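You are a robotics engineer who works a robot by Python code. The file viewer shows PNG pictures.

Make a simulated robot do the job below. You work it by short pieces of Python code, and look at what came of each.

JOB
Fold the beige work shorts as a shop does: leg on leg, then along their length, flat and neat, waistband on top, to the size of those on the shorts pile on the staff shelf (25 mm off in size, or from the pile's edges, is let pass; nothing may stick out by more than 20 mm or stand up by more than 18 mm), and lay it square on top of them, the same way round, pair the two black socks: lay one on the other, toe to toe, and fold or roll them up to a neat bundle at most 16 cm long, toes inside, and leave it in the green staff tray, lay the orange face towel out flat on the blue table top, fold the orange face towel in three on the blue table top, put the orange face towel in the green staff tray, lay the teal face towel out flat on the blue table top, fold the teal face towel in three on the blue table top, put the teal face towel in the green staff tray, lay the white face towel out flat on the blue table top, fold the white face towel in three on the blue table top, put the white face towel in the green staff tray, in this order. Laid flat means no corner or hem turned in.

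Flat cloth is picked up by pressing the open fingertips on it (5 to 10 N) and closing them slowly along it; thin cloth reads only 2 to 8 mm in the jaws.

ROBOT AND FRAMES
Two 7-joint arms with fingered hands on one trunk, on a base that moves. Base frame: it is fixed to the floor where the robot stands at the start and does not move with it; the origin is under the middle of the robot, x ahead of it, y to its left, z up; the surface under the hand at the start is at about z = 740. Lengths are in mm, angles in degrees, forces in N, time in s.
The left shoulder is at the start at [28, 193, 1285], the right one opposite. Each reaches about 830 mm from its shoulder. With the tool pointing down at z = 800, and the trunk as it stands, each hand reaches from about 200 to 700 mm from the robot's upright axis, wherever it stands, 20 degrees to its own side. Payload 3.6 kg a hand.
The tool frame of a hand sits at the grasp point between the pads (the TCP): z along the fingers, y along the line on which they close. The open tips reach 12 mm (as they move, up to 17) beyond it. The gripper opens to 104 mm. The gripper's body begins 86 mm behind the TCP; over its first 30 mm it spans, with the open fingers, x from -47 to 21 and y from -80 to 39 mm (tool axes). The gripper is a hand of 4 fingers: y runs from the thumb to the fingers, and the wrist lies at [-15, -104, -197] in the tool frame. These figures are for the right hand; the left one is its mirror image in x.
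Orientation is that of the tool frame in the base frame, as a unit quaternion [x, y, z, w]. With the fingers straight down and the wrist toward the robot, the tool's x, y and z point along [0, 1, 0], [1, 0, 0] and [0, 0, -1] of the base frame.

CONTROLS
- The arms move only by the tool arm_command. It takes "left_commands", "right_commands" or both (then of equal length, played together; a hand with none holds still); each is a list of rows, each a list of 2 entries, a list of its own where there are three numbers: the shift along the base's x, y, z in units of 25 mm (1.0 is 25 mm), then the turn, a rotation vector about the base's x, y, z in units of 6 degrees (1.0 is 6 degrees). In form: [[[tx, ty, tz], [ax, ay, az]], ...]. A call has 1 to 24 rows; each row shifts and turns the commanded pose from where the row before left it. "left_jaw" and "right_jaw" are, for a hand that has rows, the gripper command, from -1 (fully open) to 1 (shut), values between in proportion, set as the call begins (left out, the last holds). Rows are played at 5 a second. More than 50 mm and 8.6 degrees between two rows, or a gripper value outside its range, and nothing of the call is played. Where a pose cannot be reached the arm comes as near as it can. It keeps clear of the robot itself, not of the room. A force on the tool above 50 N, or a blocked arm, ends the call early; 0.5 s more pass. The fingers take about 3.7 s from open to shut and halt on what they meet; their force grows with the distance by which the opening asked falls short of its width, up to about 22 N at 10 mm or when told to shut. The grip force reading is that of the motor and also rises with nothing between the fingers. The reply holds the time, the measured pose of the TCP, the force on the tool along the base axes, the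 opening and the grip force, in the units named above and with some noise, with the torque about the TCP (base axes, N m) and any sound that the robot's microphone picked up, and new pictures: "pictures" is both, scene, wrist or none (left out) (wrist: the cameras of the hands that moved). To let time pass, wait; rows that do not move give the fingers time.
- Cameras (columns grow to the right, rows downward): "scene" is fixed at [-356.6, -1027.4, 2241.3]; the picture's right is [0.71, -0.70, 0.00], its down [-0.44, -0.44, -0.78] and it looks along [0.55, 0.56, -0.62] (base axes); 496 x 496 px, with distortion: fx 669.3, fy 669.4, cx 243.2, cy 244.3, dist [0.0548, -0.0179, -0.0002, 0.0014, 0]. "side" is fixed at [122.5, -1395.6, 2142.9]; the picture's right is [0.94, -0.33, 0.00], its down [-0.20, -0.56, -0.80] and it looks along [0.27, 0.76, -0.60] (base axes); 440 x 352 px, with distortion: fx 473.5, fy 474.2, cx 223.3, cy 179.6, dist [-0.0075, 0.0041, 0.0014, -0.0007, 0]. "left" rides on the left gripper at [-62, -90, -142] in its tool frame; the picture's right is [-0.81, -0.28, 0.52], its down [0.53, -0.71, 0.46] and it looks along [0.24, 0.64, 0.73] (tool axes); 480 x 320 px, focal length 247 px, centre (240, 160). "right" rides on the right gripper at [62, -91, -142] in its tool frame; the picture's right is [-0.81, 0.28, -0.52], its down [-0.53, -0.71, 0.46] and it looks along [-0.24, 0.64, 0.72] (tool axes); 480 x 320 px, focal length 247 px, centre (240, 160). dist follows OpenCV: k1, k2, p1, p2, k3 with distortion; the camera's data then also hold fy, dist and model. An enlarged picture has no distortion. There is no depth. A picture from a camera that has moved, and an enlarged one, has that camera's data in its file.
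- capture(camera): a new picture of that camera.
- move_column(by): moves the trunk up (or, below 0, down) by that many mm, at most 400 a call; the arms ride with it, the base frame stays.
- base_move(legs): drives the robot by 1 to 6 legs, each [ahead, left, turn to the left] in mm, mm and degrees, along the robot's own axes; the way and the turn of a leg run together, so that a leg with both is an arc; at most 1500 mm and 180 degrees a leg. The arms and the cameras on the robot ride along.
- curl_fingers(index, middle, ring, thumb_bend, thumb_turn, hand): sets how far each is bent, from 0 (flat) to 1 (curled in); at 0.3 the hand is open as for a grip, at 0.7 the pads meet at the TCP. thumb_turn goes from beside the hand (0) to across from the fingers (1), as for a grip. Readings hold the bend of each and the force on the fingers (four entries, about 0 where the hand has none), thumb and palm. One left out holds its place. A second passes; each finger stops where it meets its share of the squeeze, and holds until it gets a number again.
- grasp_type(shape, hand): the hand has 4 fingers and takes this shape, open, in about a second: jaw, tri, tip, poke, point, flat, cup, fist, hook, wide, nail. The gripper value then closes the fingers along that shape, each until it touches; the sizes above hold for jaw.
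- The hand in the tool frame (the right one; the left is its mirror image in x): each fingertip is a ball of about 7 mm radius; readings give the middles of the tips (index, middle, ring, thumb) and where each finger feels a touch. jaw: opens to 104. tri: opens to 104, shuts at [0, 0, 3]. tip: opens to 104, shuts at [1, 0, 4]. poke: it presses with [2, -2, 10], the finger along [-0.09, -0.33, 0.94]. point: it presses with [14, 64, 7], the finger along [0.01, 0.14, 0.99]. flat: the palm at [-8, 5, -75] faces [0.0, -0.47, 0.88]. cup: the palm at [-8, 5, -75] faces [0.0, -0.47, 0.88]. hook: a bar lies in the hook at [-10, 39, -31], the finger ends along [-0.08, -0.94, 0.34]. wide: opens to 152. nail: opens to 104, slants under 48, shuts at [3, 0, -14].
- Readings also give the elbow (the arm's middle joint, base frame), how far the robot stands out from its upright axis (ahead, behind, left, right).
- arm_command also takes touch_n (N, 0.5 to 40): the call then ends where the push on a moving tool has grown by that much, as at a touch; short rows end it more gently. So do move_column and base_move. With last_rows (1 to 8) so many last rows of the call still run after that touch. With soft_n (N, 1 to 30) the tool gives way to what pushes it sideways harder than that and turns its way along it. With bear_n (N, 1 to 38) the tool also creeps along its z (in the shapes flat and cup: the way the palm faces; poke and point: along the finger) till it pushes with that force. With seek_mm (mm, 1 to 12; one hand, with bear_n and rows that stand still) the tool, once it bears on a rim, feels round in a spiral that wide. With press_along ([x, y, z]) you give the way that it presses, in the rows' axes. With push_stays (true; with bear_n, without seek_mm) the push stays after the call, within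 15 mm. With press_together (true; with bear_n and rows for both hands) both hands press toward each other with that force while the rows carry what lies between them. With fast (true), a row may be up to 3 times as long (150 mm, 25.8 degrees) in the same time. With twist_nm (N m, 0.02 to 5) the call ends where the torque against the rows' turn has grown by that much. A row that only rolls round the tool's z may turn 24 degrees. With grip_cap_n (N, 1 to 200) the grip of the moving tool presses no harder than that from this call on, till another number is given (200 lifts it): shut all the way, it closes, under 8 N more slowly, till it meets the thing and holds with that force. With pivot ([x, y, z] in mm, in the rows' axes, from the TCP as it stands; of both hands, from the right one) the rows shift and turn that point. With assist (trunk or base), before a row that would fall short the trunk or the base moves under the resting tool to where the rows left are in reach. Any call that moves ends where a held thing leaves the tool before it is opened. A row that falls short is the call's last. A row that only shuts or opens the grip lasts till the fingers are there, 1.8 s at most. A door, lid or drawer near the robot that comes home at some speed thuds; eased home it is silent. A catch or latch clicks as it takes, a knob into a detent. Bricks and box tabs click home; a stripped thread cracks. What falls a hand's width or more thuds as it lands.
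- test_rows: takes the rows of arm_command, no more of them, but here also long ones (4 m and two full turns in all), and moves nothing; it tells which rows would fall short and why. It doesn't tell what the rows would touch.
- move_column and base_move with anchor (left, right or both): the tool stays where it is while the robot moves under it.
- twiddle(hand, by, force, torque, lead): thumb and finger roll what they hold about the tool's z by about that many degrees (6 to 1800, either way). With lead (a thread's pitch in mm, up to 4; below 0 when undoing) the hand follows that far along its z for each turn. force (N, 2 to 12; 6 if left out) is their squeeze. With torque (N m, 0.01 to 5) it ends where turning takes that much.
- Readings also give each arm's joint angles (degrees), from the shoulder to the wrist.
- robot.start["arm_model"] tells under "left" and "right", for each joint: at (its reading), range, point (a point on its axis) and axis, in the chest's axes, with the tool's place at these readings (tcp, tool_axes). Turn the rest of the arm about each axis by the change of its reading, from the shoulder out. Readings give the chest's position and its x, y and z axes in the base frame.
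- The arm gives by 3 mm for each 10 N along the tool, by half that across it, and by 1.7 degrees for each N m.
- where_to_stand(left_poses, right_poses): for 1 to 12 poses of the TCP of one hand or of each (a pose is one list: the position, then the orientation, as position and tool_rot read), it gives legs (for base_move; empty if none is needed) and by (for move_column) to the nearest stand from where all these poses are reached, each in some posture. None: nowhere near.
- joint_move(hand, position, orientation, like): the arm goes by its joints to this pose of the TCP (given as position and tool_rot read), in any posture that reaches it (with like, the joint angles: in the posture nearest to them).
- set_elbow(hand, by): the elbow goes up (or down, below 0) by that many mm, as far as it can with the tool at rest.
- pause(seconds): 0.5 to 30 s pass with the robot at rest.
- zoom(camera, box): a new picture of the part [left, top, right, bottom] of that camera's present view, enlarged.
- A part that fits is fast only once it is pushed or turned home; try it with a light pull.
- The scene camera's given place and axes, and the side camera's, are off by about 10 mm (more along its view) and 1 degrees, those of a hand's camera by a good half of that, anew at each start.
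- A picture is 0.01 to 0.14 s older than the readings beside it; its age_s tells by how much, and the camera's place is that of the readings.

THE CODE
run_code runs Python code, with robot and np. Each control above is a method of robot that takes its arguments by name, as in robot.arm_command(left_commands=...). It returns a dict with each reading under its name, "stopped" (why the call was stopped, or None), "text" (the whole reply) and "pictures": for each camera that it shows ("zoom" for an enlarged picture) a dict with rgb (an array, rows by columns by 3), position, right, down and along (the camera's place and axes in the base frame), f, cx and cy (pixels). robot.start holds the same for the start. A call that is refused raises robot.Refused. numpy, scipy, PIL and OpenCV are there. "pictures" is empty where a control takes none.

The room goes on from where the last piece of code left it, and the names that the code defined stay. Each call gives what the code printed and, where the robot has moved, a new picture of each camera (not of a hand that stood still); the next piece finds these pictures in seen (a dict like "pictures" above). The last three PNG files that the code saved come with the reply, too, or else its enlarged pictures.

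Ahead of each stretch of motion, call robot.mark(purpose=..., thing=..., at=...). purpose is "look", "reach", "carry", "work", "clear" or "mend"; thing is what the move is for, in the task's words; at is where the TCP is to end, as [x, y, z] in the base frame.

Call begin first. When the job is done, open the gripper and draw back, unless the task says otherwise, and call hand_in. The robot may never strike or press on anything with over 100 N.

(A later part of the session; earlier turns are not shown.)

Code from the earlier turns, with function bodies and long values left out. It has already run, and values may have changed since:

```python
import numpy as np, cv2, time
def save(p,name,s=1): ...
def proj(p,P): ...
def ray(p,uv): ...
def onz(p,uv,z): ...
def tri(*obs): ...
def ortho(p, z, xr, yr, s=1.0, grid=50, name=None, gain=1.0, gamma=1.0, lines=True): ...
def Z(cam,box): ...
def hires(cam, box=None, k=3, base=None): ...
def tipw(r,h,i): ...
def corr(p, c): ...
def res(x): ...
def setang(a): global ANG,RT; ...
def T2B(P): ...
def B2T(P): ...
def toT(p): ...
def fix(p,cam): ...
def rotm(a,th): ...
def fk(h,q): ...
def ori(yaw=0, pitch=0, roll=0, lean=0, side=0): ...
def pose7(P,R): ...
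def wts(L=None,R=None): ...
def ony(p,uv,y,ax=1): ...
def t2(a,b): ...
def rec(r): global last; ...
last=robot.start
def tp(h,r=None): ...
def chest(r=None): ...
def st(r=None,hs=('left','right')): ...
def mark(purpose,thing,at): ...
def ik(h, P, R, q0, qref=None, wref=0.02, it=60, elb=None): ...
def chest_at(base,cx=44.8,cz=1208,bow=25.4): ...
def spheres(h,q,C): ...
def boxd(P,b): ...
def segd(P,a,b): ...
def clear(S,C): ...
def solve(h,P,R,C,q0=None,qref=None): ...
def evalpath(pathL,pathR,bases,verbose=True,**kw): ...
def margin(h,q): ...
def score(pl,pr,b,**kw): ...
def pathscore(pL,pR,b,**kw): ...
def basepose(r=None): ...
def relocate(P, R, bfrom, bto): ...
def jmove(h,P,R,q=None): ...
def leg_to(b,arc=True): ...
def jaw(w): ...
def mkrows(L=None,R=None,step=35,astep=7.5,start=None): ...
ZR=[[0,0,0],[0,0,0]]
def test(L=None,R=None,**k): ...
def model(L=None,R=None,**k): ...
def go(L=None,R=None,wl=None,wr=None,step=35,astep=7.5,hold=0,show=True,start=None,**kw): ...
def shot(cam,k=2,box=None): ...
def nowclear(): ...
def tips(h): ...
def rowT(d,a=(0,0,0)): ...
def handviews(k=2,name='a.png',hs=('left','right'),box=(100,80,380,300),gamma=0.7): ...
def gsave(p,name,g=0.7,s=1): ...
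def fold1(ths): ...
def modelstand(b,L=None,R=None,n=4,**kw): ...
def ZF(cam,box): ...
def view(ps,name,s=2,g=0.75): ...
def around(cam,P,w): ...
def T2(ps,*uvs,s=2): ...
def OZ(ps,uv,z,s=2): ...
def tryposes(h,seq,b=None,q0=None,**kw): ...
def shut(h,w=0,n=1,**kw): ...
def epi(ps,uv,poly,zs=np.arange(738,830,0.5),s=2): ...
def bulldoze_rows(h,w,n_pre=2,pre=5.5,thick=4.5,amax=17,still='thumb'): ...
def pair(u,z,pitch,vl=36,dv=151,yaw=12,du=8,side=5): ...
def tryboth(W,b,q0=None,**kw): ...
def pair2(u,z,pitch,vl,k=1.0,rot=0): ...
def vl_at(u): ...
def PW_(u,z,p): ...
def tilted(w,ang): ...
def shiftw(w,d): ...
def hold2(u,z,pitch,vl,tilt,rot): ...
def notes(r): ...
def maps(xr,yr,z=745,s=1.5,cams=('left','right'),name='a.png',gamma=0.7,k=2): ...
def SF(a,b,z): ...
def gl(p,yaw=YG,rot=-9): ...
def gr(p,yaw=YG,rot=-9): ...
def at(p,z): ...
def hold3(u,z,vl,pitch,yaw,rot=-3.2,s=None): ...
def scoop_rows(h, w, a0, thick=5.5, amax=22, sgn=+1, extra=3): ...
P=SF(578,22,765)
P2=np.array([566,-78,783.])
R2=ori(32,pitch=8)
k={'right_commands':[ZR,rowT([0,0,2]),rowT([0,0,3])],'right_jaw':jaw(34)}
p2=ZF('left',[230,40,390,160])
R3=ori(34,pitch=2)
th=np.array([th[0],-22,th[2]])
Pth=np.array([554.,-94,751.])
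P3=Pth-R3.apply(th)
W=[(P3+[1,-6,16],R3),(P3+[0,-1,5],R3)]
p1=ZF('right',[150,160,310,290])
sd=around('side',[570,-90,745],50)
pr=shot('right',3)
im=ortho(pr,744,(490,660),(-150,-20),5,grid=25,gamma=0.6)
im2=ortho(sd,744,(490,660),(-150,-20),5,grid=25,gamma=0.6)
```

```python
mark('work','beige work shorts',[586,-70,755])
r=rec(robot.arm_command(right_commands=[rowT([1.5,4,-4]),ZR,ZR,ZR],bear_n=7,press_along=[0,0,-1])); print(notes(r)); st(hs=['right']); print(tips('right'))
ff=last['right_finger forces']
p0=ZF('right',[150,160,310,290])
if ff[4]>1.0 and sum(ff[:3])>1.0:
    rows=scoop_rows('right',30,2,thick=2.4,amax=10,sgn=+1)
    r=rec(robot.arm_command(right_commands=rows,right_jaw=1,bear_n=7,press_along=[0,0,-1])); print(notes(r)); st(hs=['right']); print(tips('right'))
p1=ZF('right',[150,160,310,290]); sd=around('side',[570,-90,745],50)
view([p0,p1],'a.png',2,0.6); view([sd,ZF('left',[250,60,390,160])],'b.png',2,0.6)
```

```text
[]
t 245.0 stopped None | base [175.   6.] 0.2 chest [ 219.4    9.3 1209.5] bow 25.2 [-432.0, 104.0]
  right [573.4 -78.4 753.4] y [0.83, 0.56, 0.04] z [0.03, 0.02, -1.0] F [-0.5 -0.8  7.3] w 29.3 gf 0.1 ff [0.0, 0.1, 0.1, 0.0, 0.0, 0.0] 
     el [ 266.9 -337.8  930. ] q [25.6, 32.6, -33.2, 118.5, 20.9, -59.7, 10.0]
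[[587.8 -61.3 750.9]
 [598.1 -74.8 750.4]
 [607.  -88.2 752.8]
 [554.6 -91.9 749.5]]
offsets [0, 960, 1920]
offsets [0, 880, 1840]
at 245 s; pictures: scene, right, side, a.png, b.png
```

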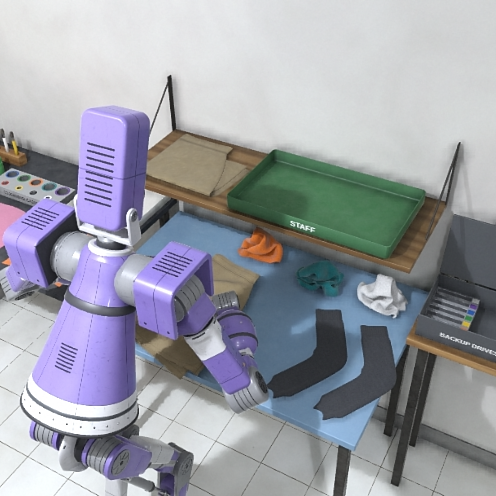

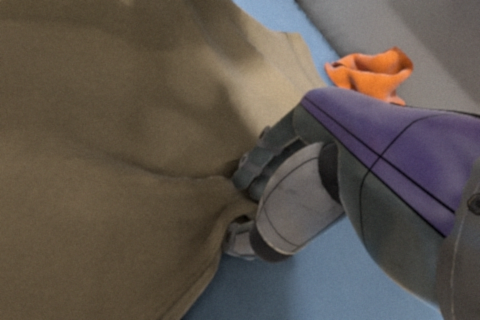

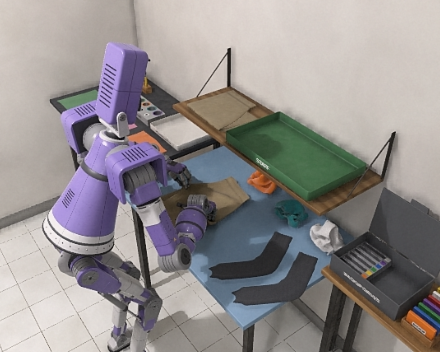

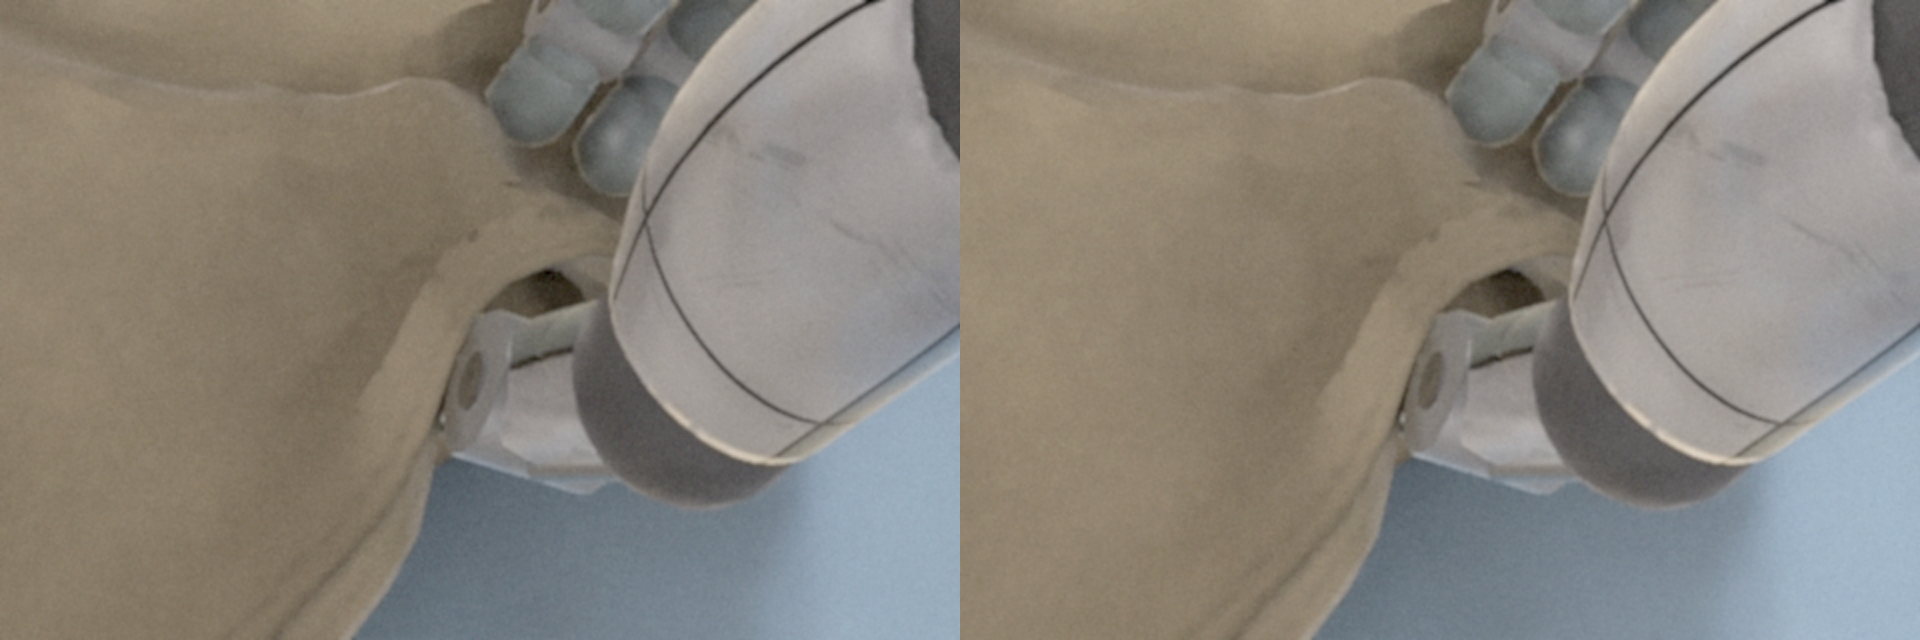

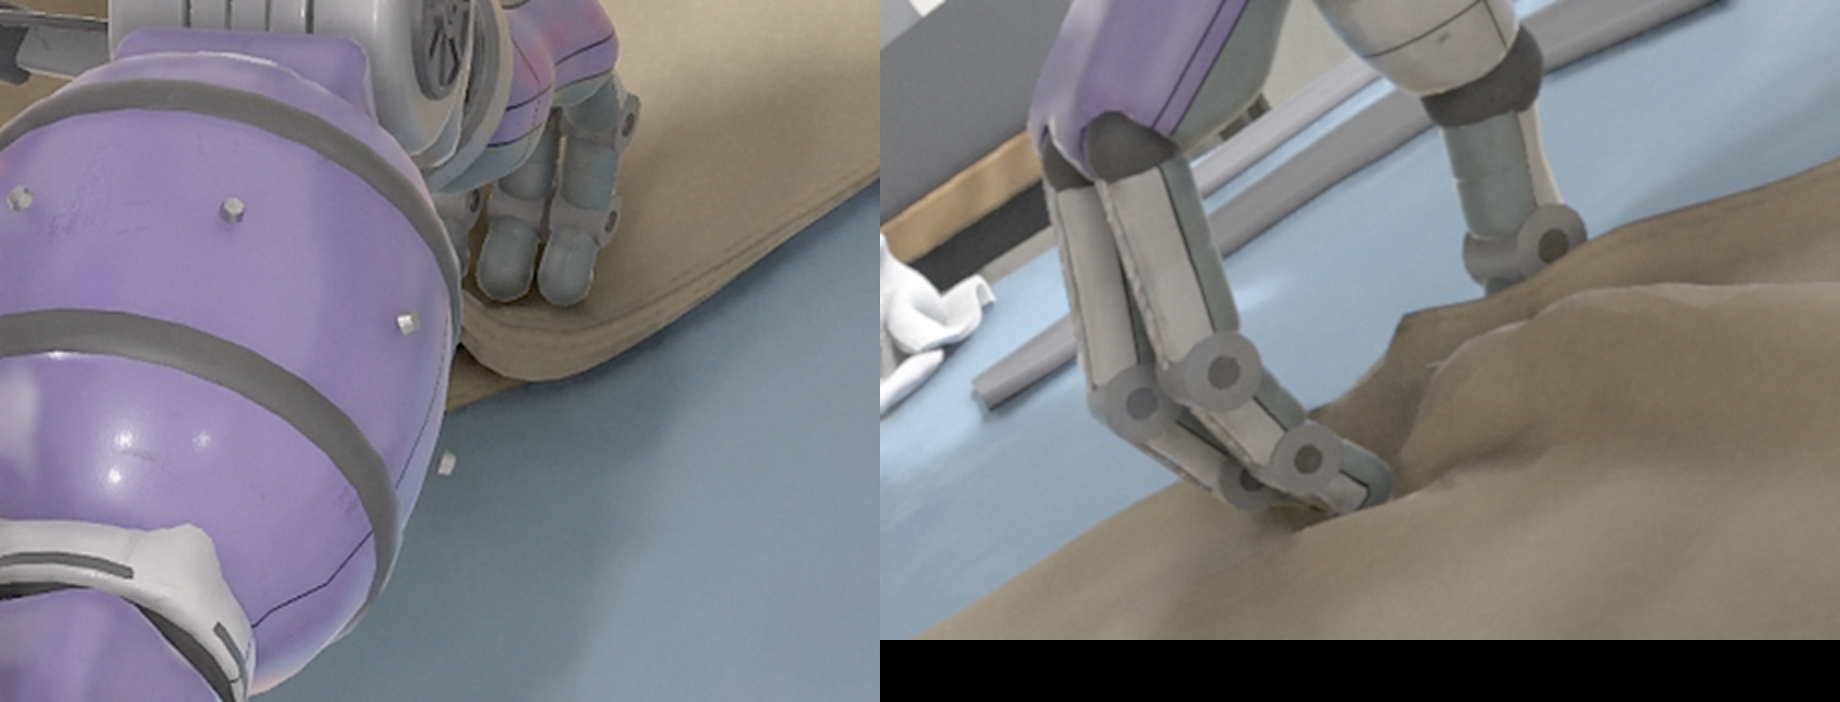

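```python
rows=scoop_rows('right',29,2,thick=2.4,amax=10,sgn=+1)
r=rec(robot.arm_command(right_commands=rows,right_jaw=1,bear_n=7,press_along=[0,0,-1])); print(notes(r)); st(hs=['right']); print(tips('right'))
p1=ZF('right',[150,160,310,290]); sd=around('side',[570,-90,745],50)
view([p1,sd],'a.png',2,0.6); view([ZF('left',[250,60,390,160])],'b.png',2,0.6)
```

```text
[]
t 247.0 stopped None | base [175.   6.] 0.2 chest [ 219.4    9.3 1209.5] bow 25.2 [-432.0, 104.0]
  right [584.4 -69.5 755.2] y [0.82, 0.55, 0.17] z [0.14, 0.09, -0.99] F [-1.5 -1.4  6.3] w 0.0 gf 21.8 ff [0.1, 0.0, 0.0, 0.0, 0.0, 0.0] 
     el [ 252.3 -337.5  928. ] q [22.6, 32.4, -32.1, 117.5, 18.6, -49.5, 9.3]
[[585.6 -61.9 751. ]
 [594.2 -76.3 751.4]
 [599.4 -92.3 754.9]
 [576.4 -75.2 749.1]]
offsets [0, 960, 1840]
offsets [0, 960]
at 247 s; pictures: scene, right, side, a.png, b.png
```

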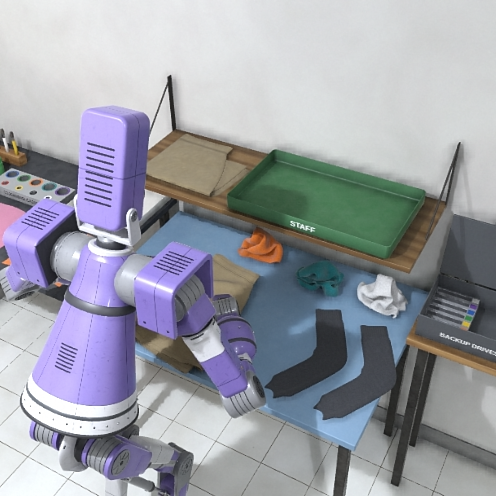

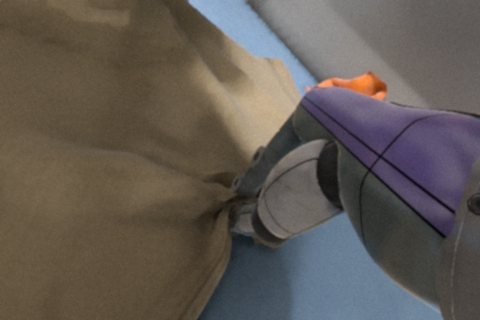

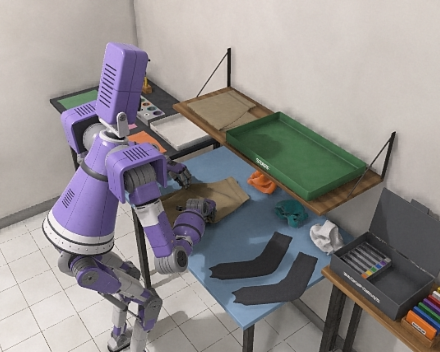

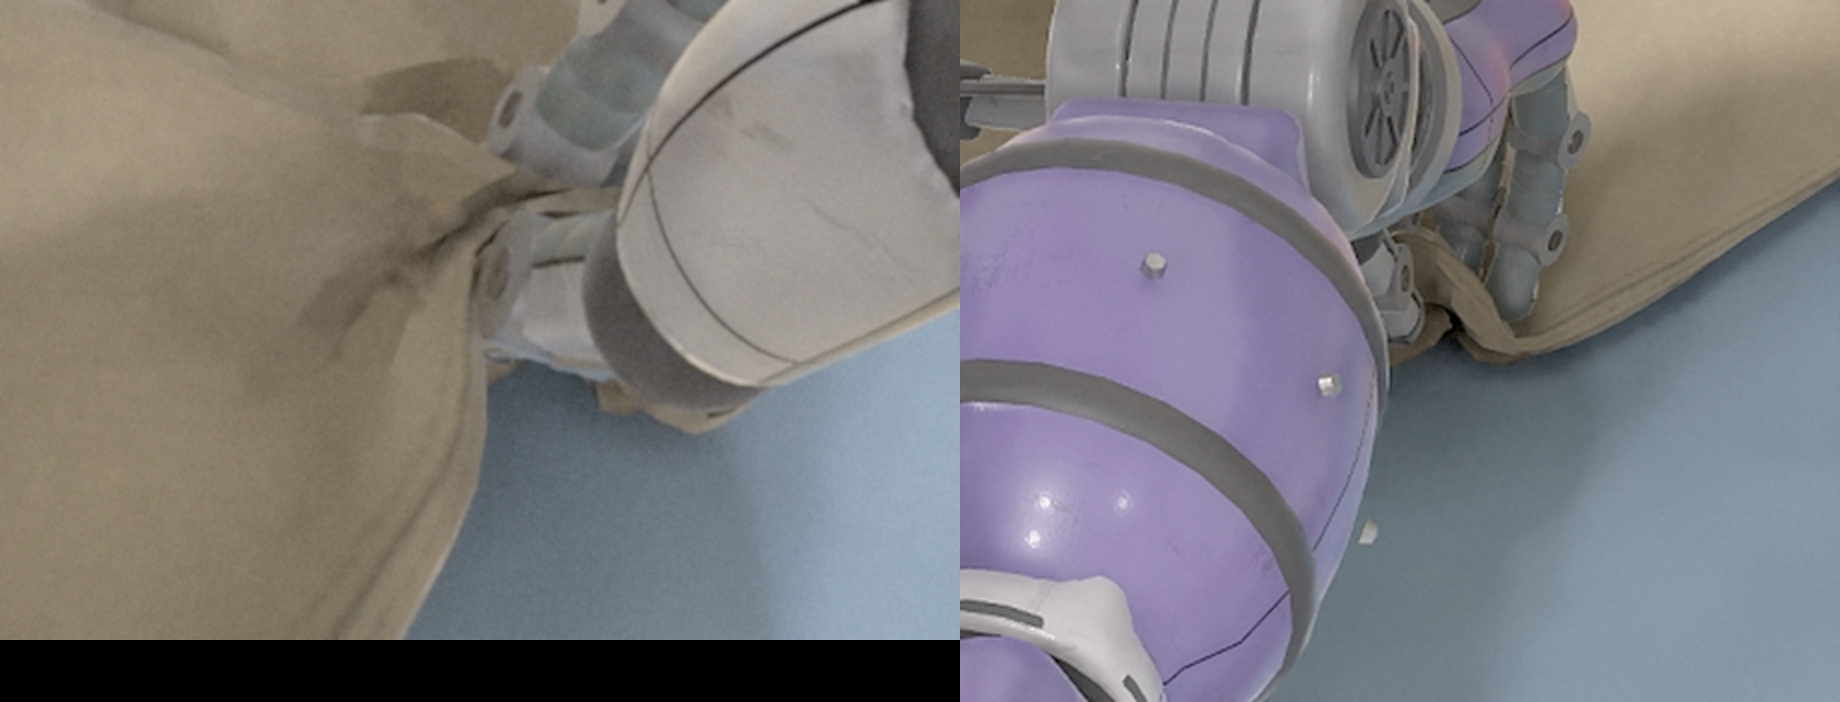

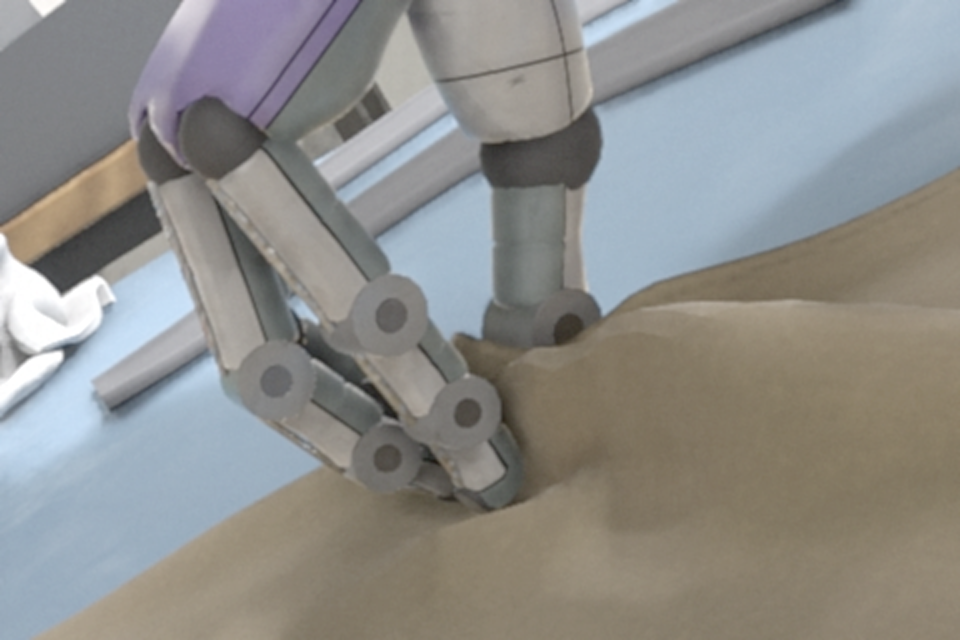

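```python
P=SF(582,4,803); Rr=ori(36,pitch=22)
mark('carry','beige work shorts',P)
go(R=[(SF(586,18,775),ori(34,pitch=12)),(P,Rr)],step=16,hold=2)
p1=ZF('right',[130,140,330,300]); sd=around('side',[590,-90,770],70)
view([p1,sd],'a.png',2,0.6); view([shot('left',2),shot('right',2)],'b.png',1)
```

```text
t 248.5 stopped None | base [175.   6.] 0.2 chest [ 219.9    9.4 1209.5] bow 25.3 [-432.0, 104.0]
  right [576.2 -87.1 800.7] y [0.75, 0.54, 0.38] z [0.31, 0.22, -0.93] F [0.9 1.  0. ] w 0.0 gf 22.0 ff [0.0, 0.0, 0.1, 0.1, 0.0, 0.0] 
     el [ 218.9 -378.5  957. ] q [14.0, 41.0, -26.3, 124.8, 21.6, -33.8, 8.9]
offsets [0, 960, 1840]
offsets [0, 960, 1920]
at 249 s; pictures: scene, right, side, a.png, b.png
```

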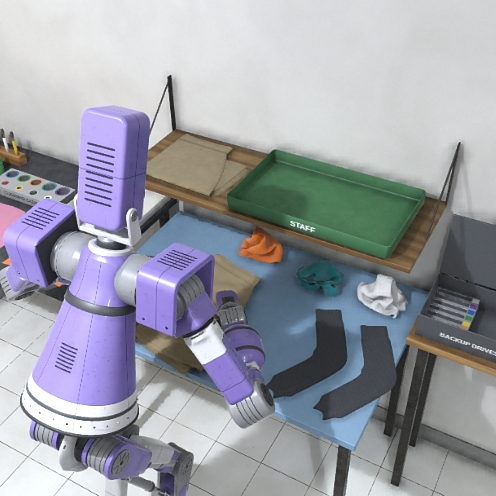

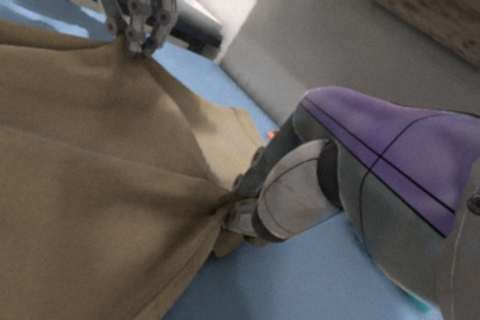

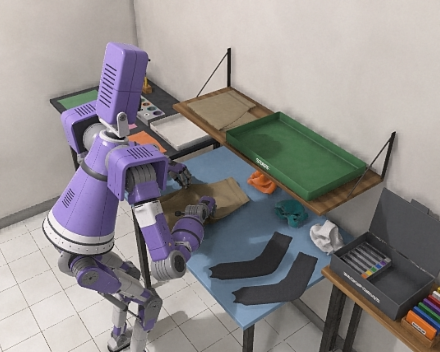

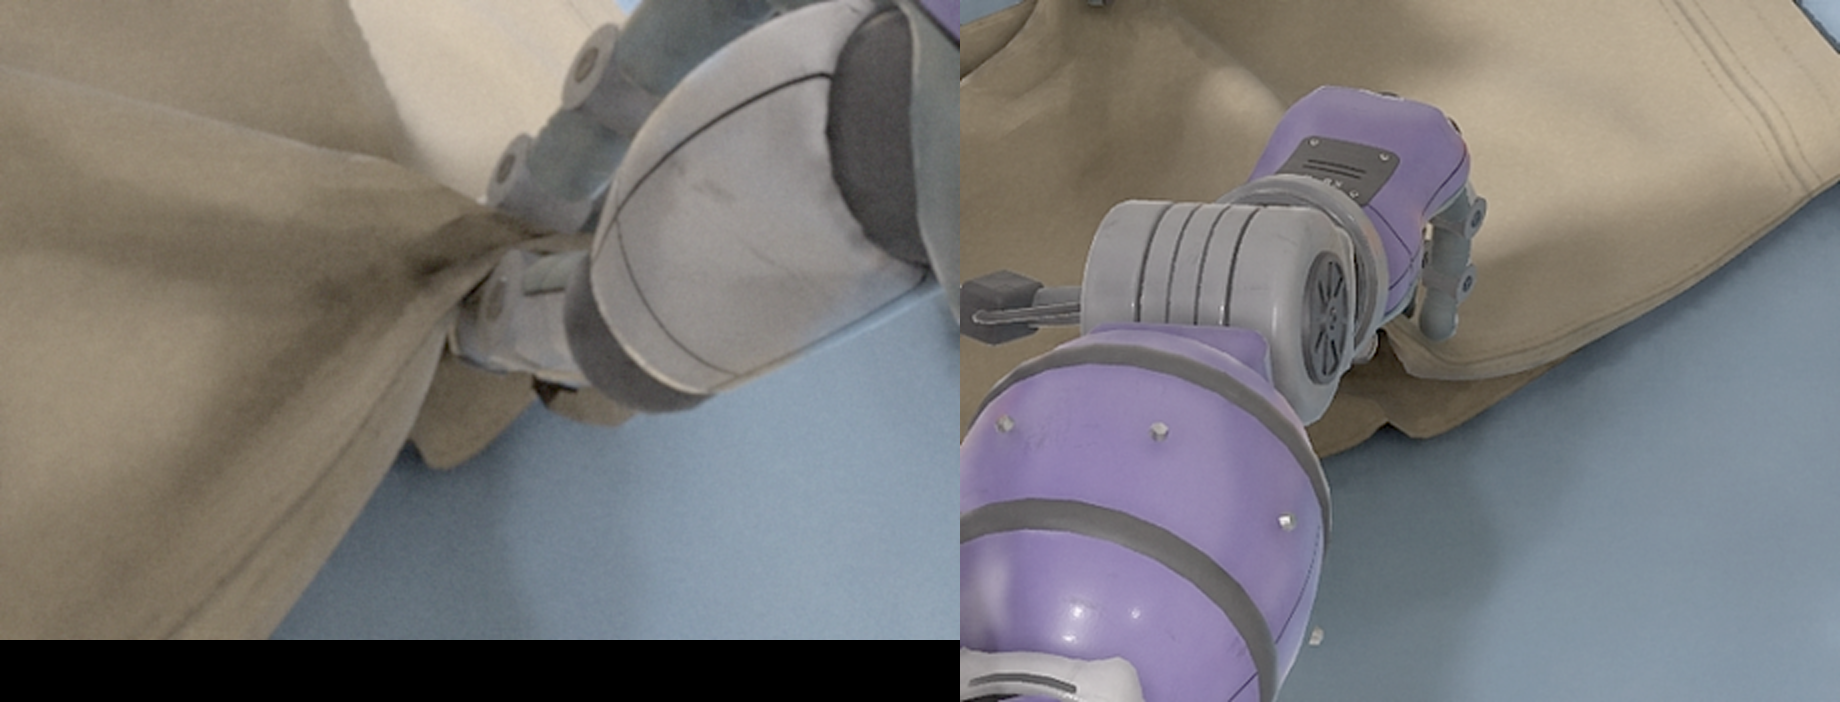

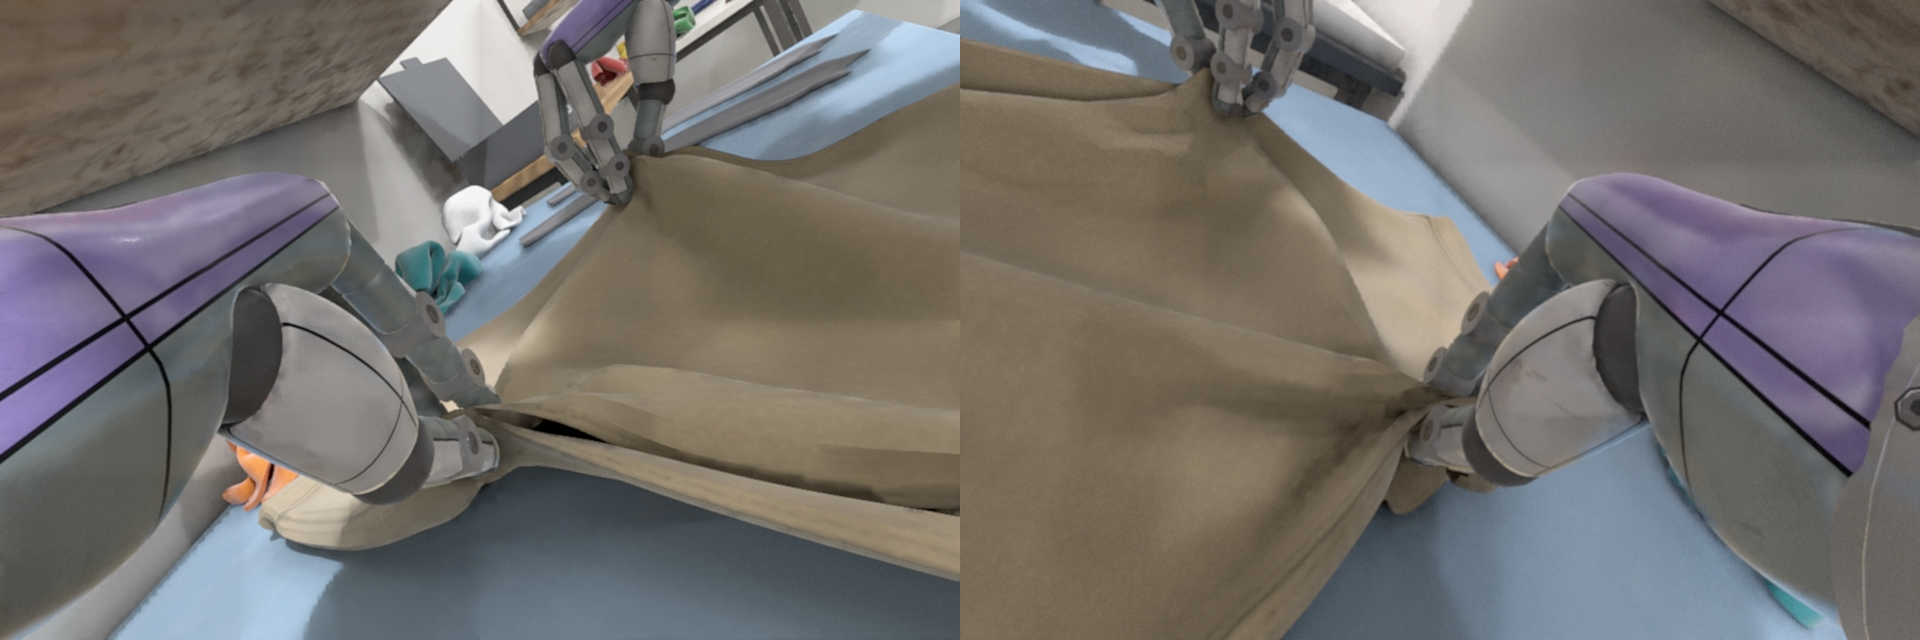

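```python
X,e=T2([p1,sd],(543,395),(1388,428)); print(X,e)
print(T2([p1,sd],(445,468),(1322,458)), T2([p1,sd],(615,425),(1425,437)))
a=around('right',X,70); b=around('side',X,28); c=around('scene',X,36)
view([a,b],'a.png',2,0.55); view([c,around('left',X,60)],'b.png',2,0.55)
```

```text
[ 571.4 -108.4  774.2] 9.8
(array([ 545.8, -107. ,  770.6]), 8.1) (array([ 578.2, -121. ,  776.8]), 10.8)
offsets [0, 960, 1840]
offsets [0, 992, 1952]
at 249 s; pictures: a.png, b.png
```

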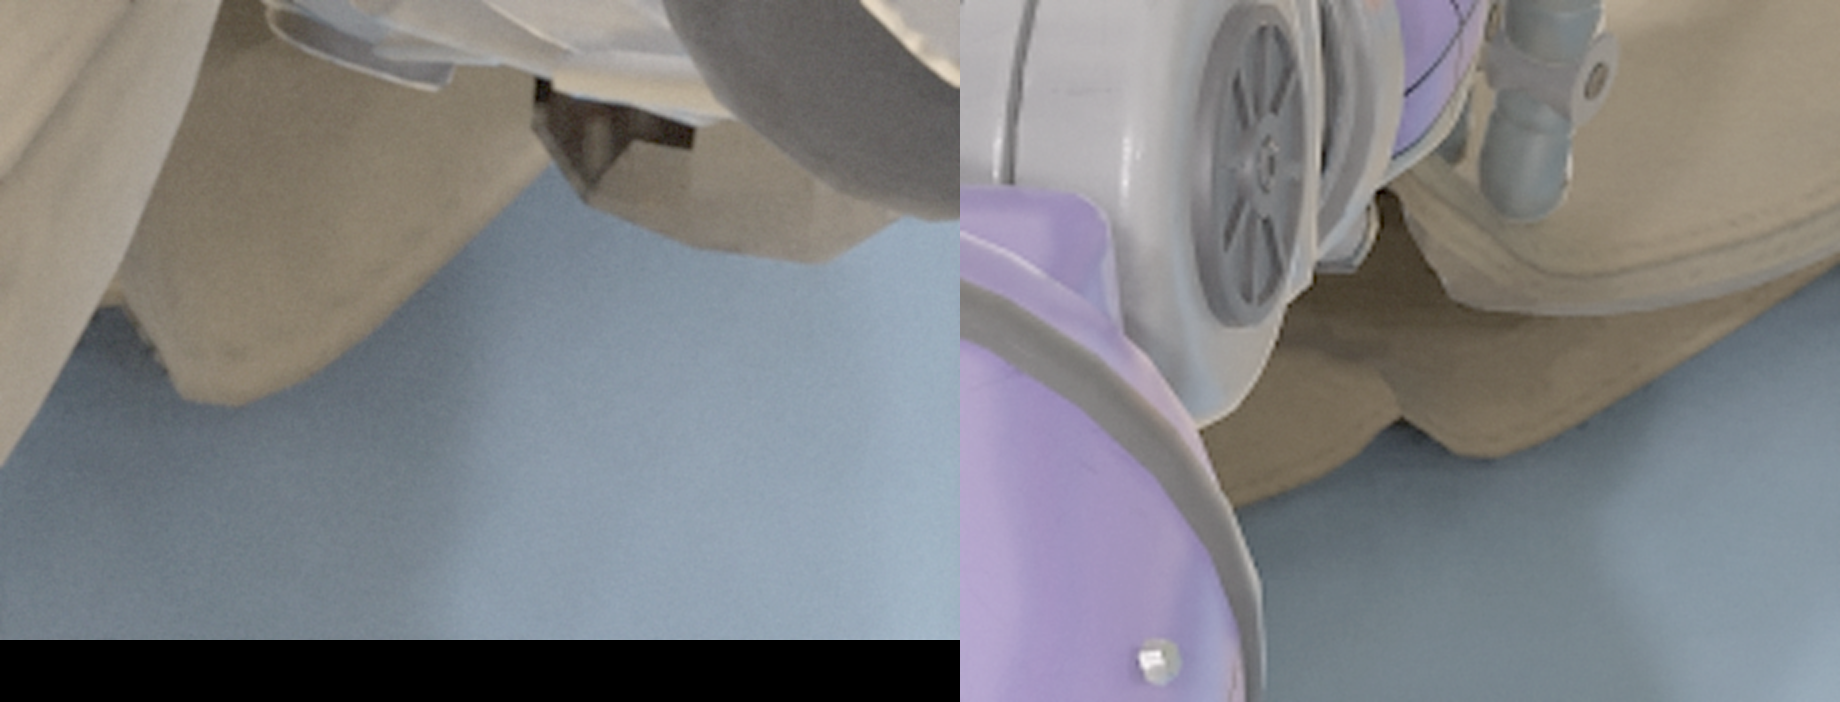

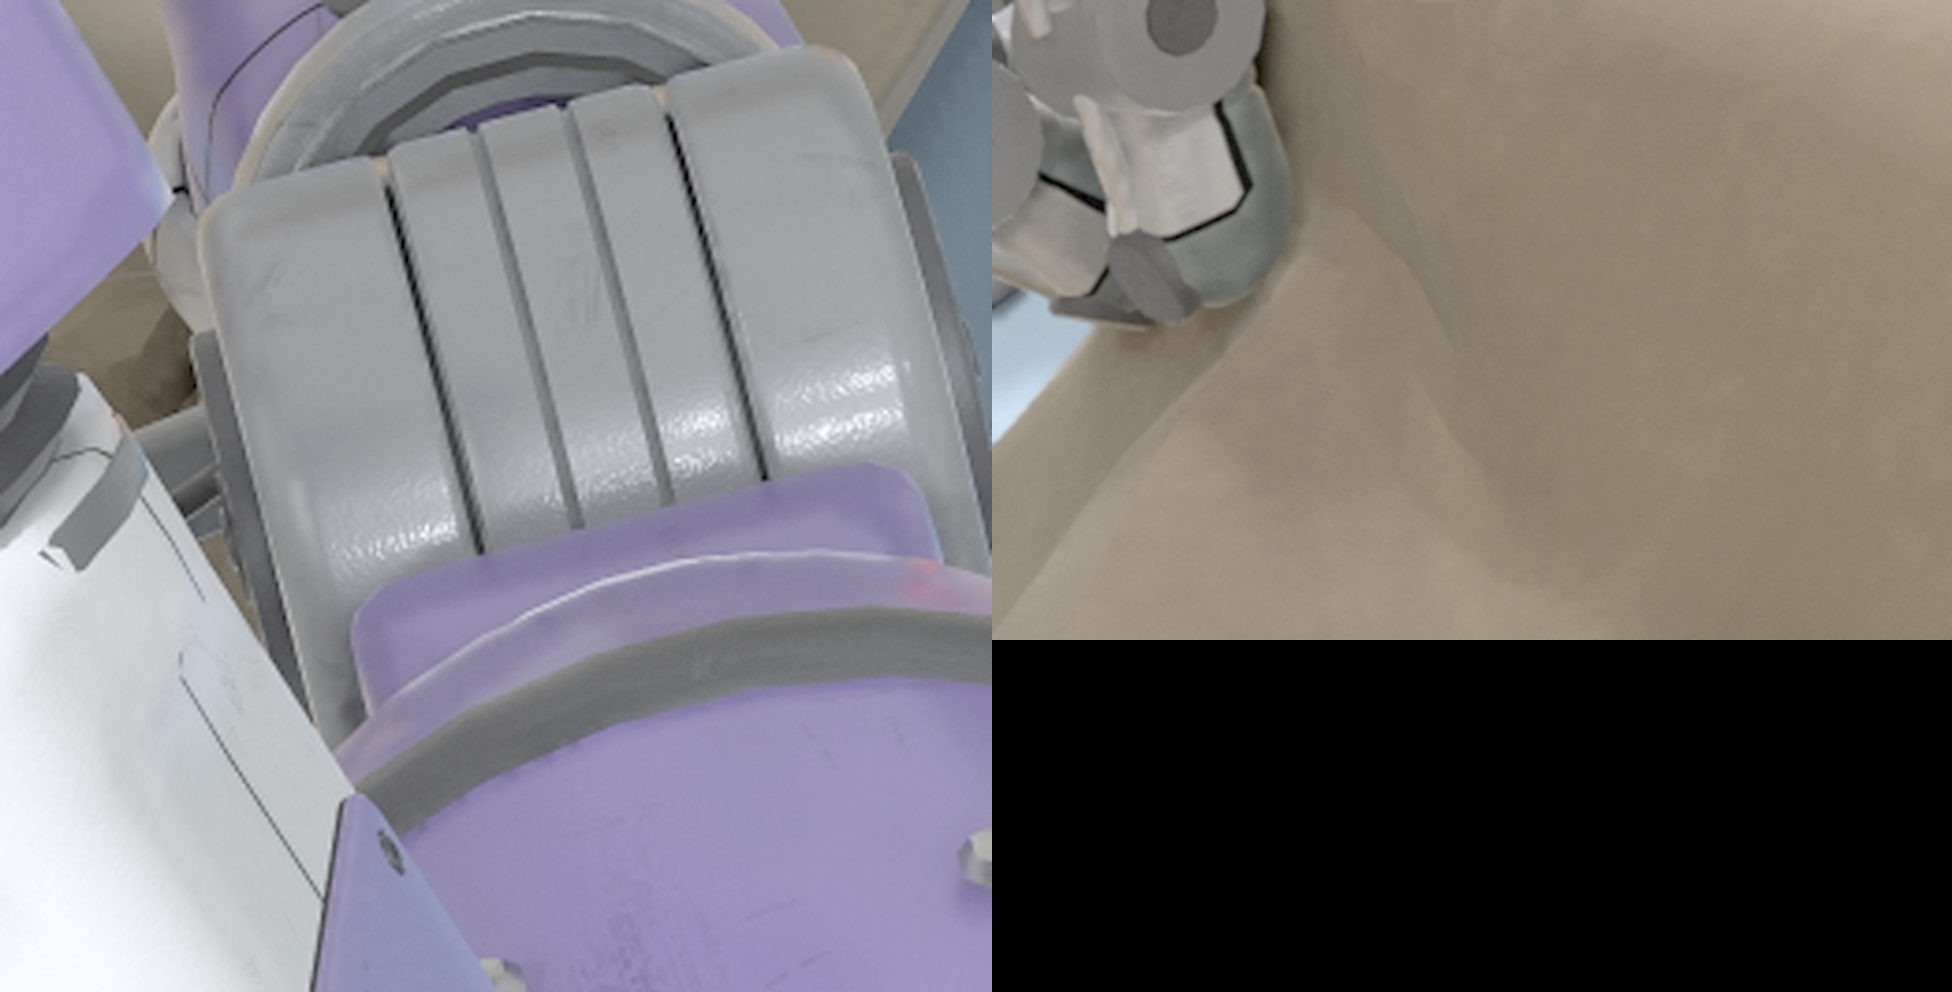

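```python
pr=shot('right',3); sd=around('side',[570,-90,745],70)
im=ortho(pr,743,(470,690),(-150,-20),4.5,grid=25,gamma=0.55)
im2=ortho(sd,743,(470,690),(-150,-20),4.5,grid=25,gamma=0.55)
save(np.hstack([im,im2]),'b.png'); print(pr['position'])
view([around('side',[600,0,760],150),around('scene',[560,0,760],170)],'a.png',2)
```

```text
[ 426.7 -116.6  896. ]
offsets [0, 880, 1872]
at 249 s; pictures: b.png, a.png
```

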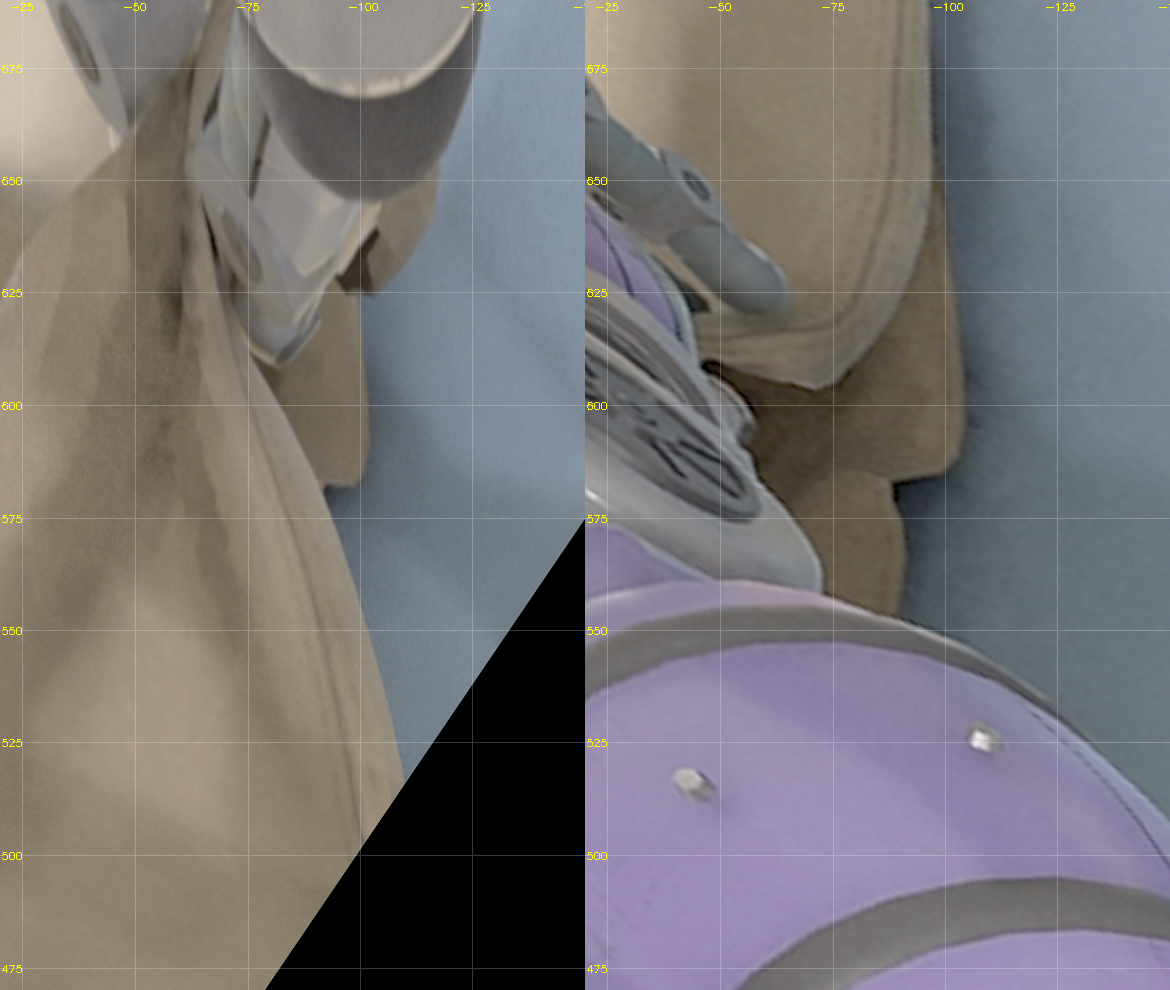

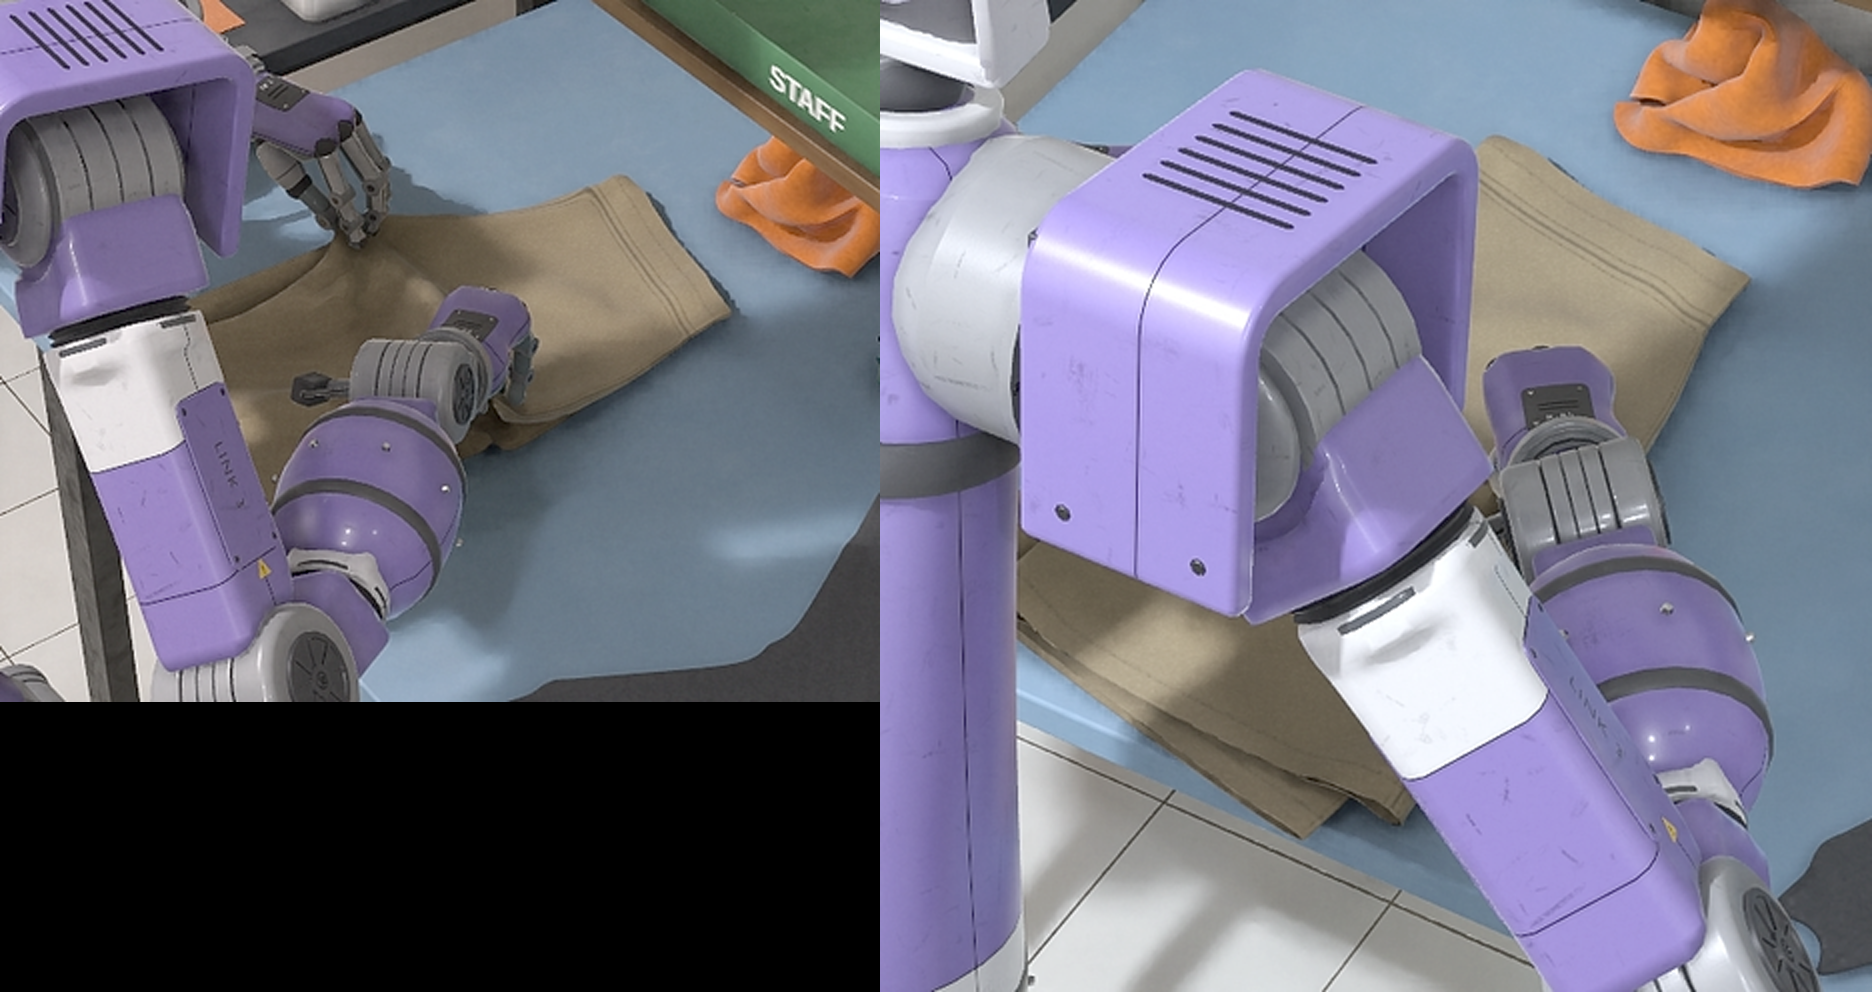

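```python
for yaw in (10,16,22):
    model(R=[(np.array([578,-62,764.]),ori(yaw+8,pitch=14)),(np.array([576,-79,766.]),ori(yaw,pitch=12)),(np.array([576,-79,753.]),ori(yaw,pitch=1)),(np.array([603,-73,755.]),ori(yaw,pitch=10))])
print([j['range'] for j in robot.start['arm_model']['right']['joints']] if 'joints' in robot.start['arm_model']['right'] else robot.start['arm_model']['right'].keys())
sd=around('side',[720,-20,745],110)
ortho(sd,745,(560,900),(-170,180),3,grid=25,gamma=0.6,name='b.png');
```

```text
model right env (19, 'table', 9, 5) body 45 err 0 jm 19 q [15.0, 12.0, -23.0, 117.0, -7.0, -58.0, 19.0]
model right env (19, 'table', 9, 4) body 70 err 0 jm 20 q [17.0, 18.0, -25.0, 117.0, -0.0, -57.0, 17.0]
model right env (19, 'table', 9, 4) body 90 err 0 jm 21 q [20.0, 23.0, -27.0, 117.0, 7.0, -54.0, 15.0]
dict_keys(['at', 'range', 'point', 'axis', 'slides', 'tcp', 'tool_axes'])
at 249 s; pictures: b.png
```

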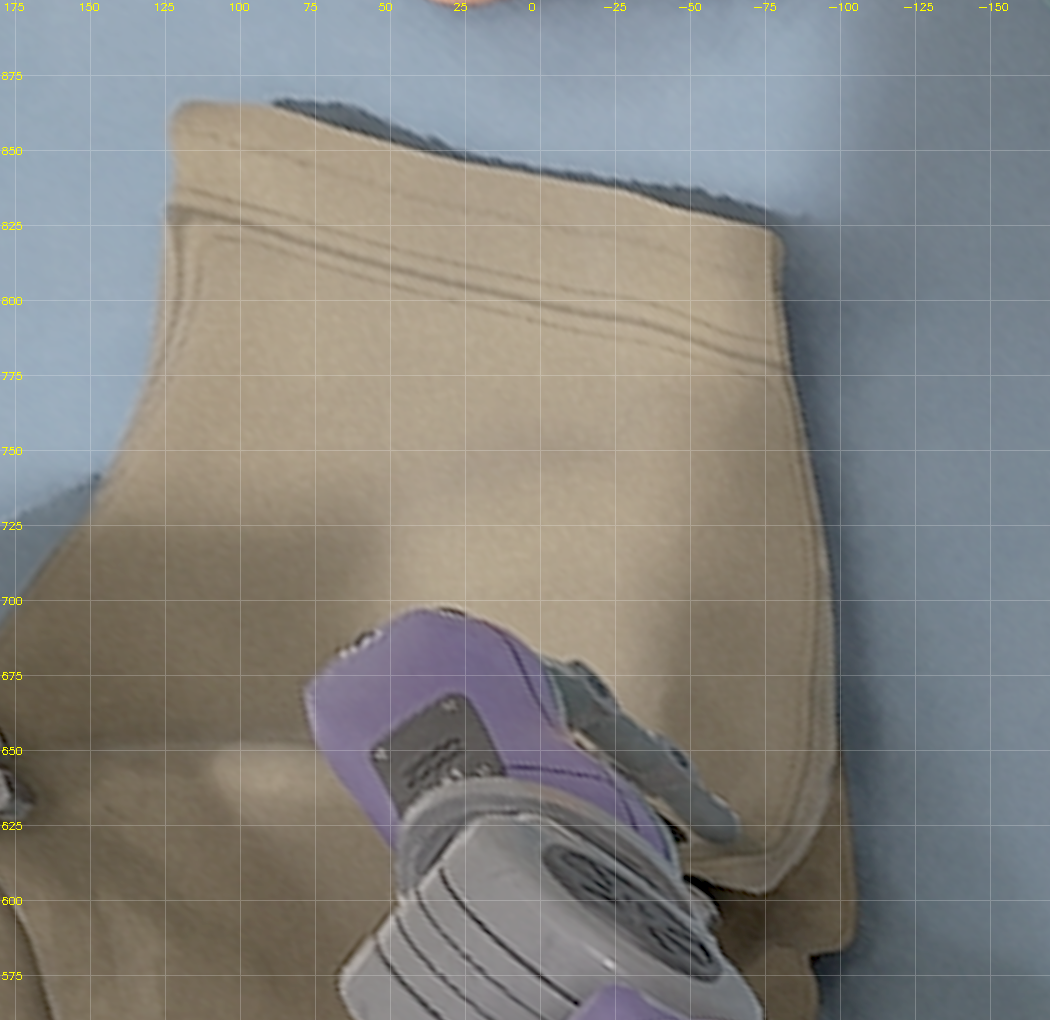

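```python
sc=around('scene',[420,0,745],110)
im=ortho(sc,743,(300,600),(-170,200),2.5,grid=25,gamma=0.6)
pl=shot('left',3)
im2=ortho(pl,743,(300,600),(-170,200),2.5,grid=25,gamma=0.6)
save(np.hstack([im,im2]),'a.png')
s1=around('scene',[880,170,1097],110); s2=around('side',[880,170,1097],100)
save(np.hstack([ortho(s,1096,(700,1060),(-40,380),2.2,grid=25,gamma=0.7) for s in (s1,s2)]),'b.png')
```

```text
at 249 s; pictures: a.png, b.png
```

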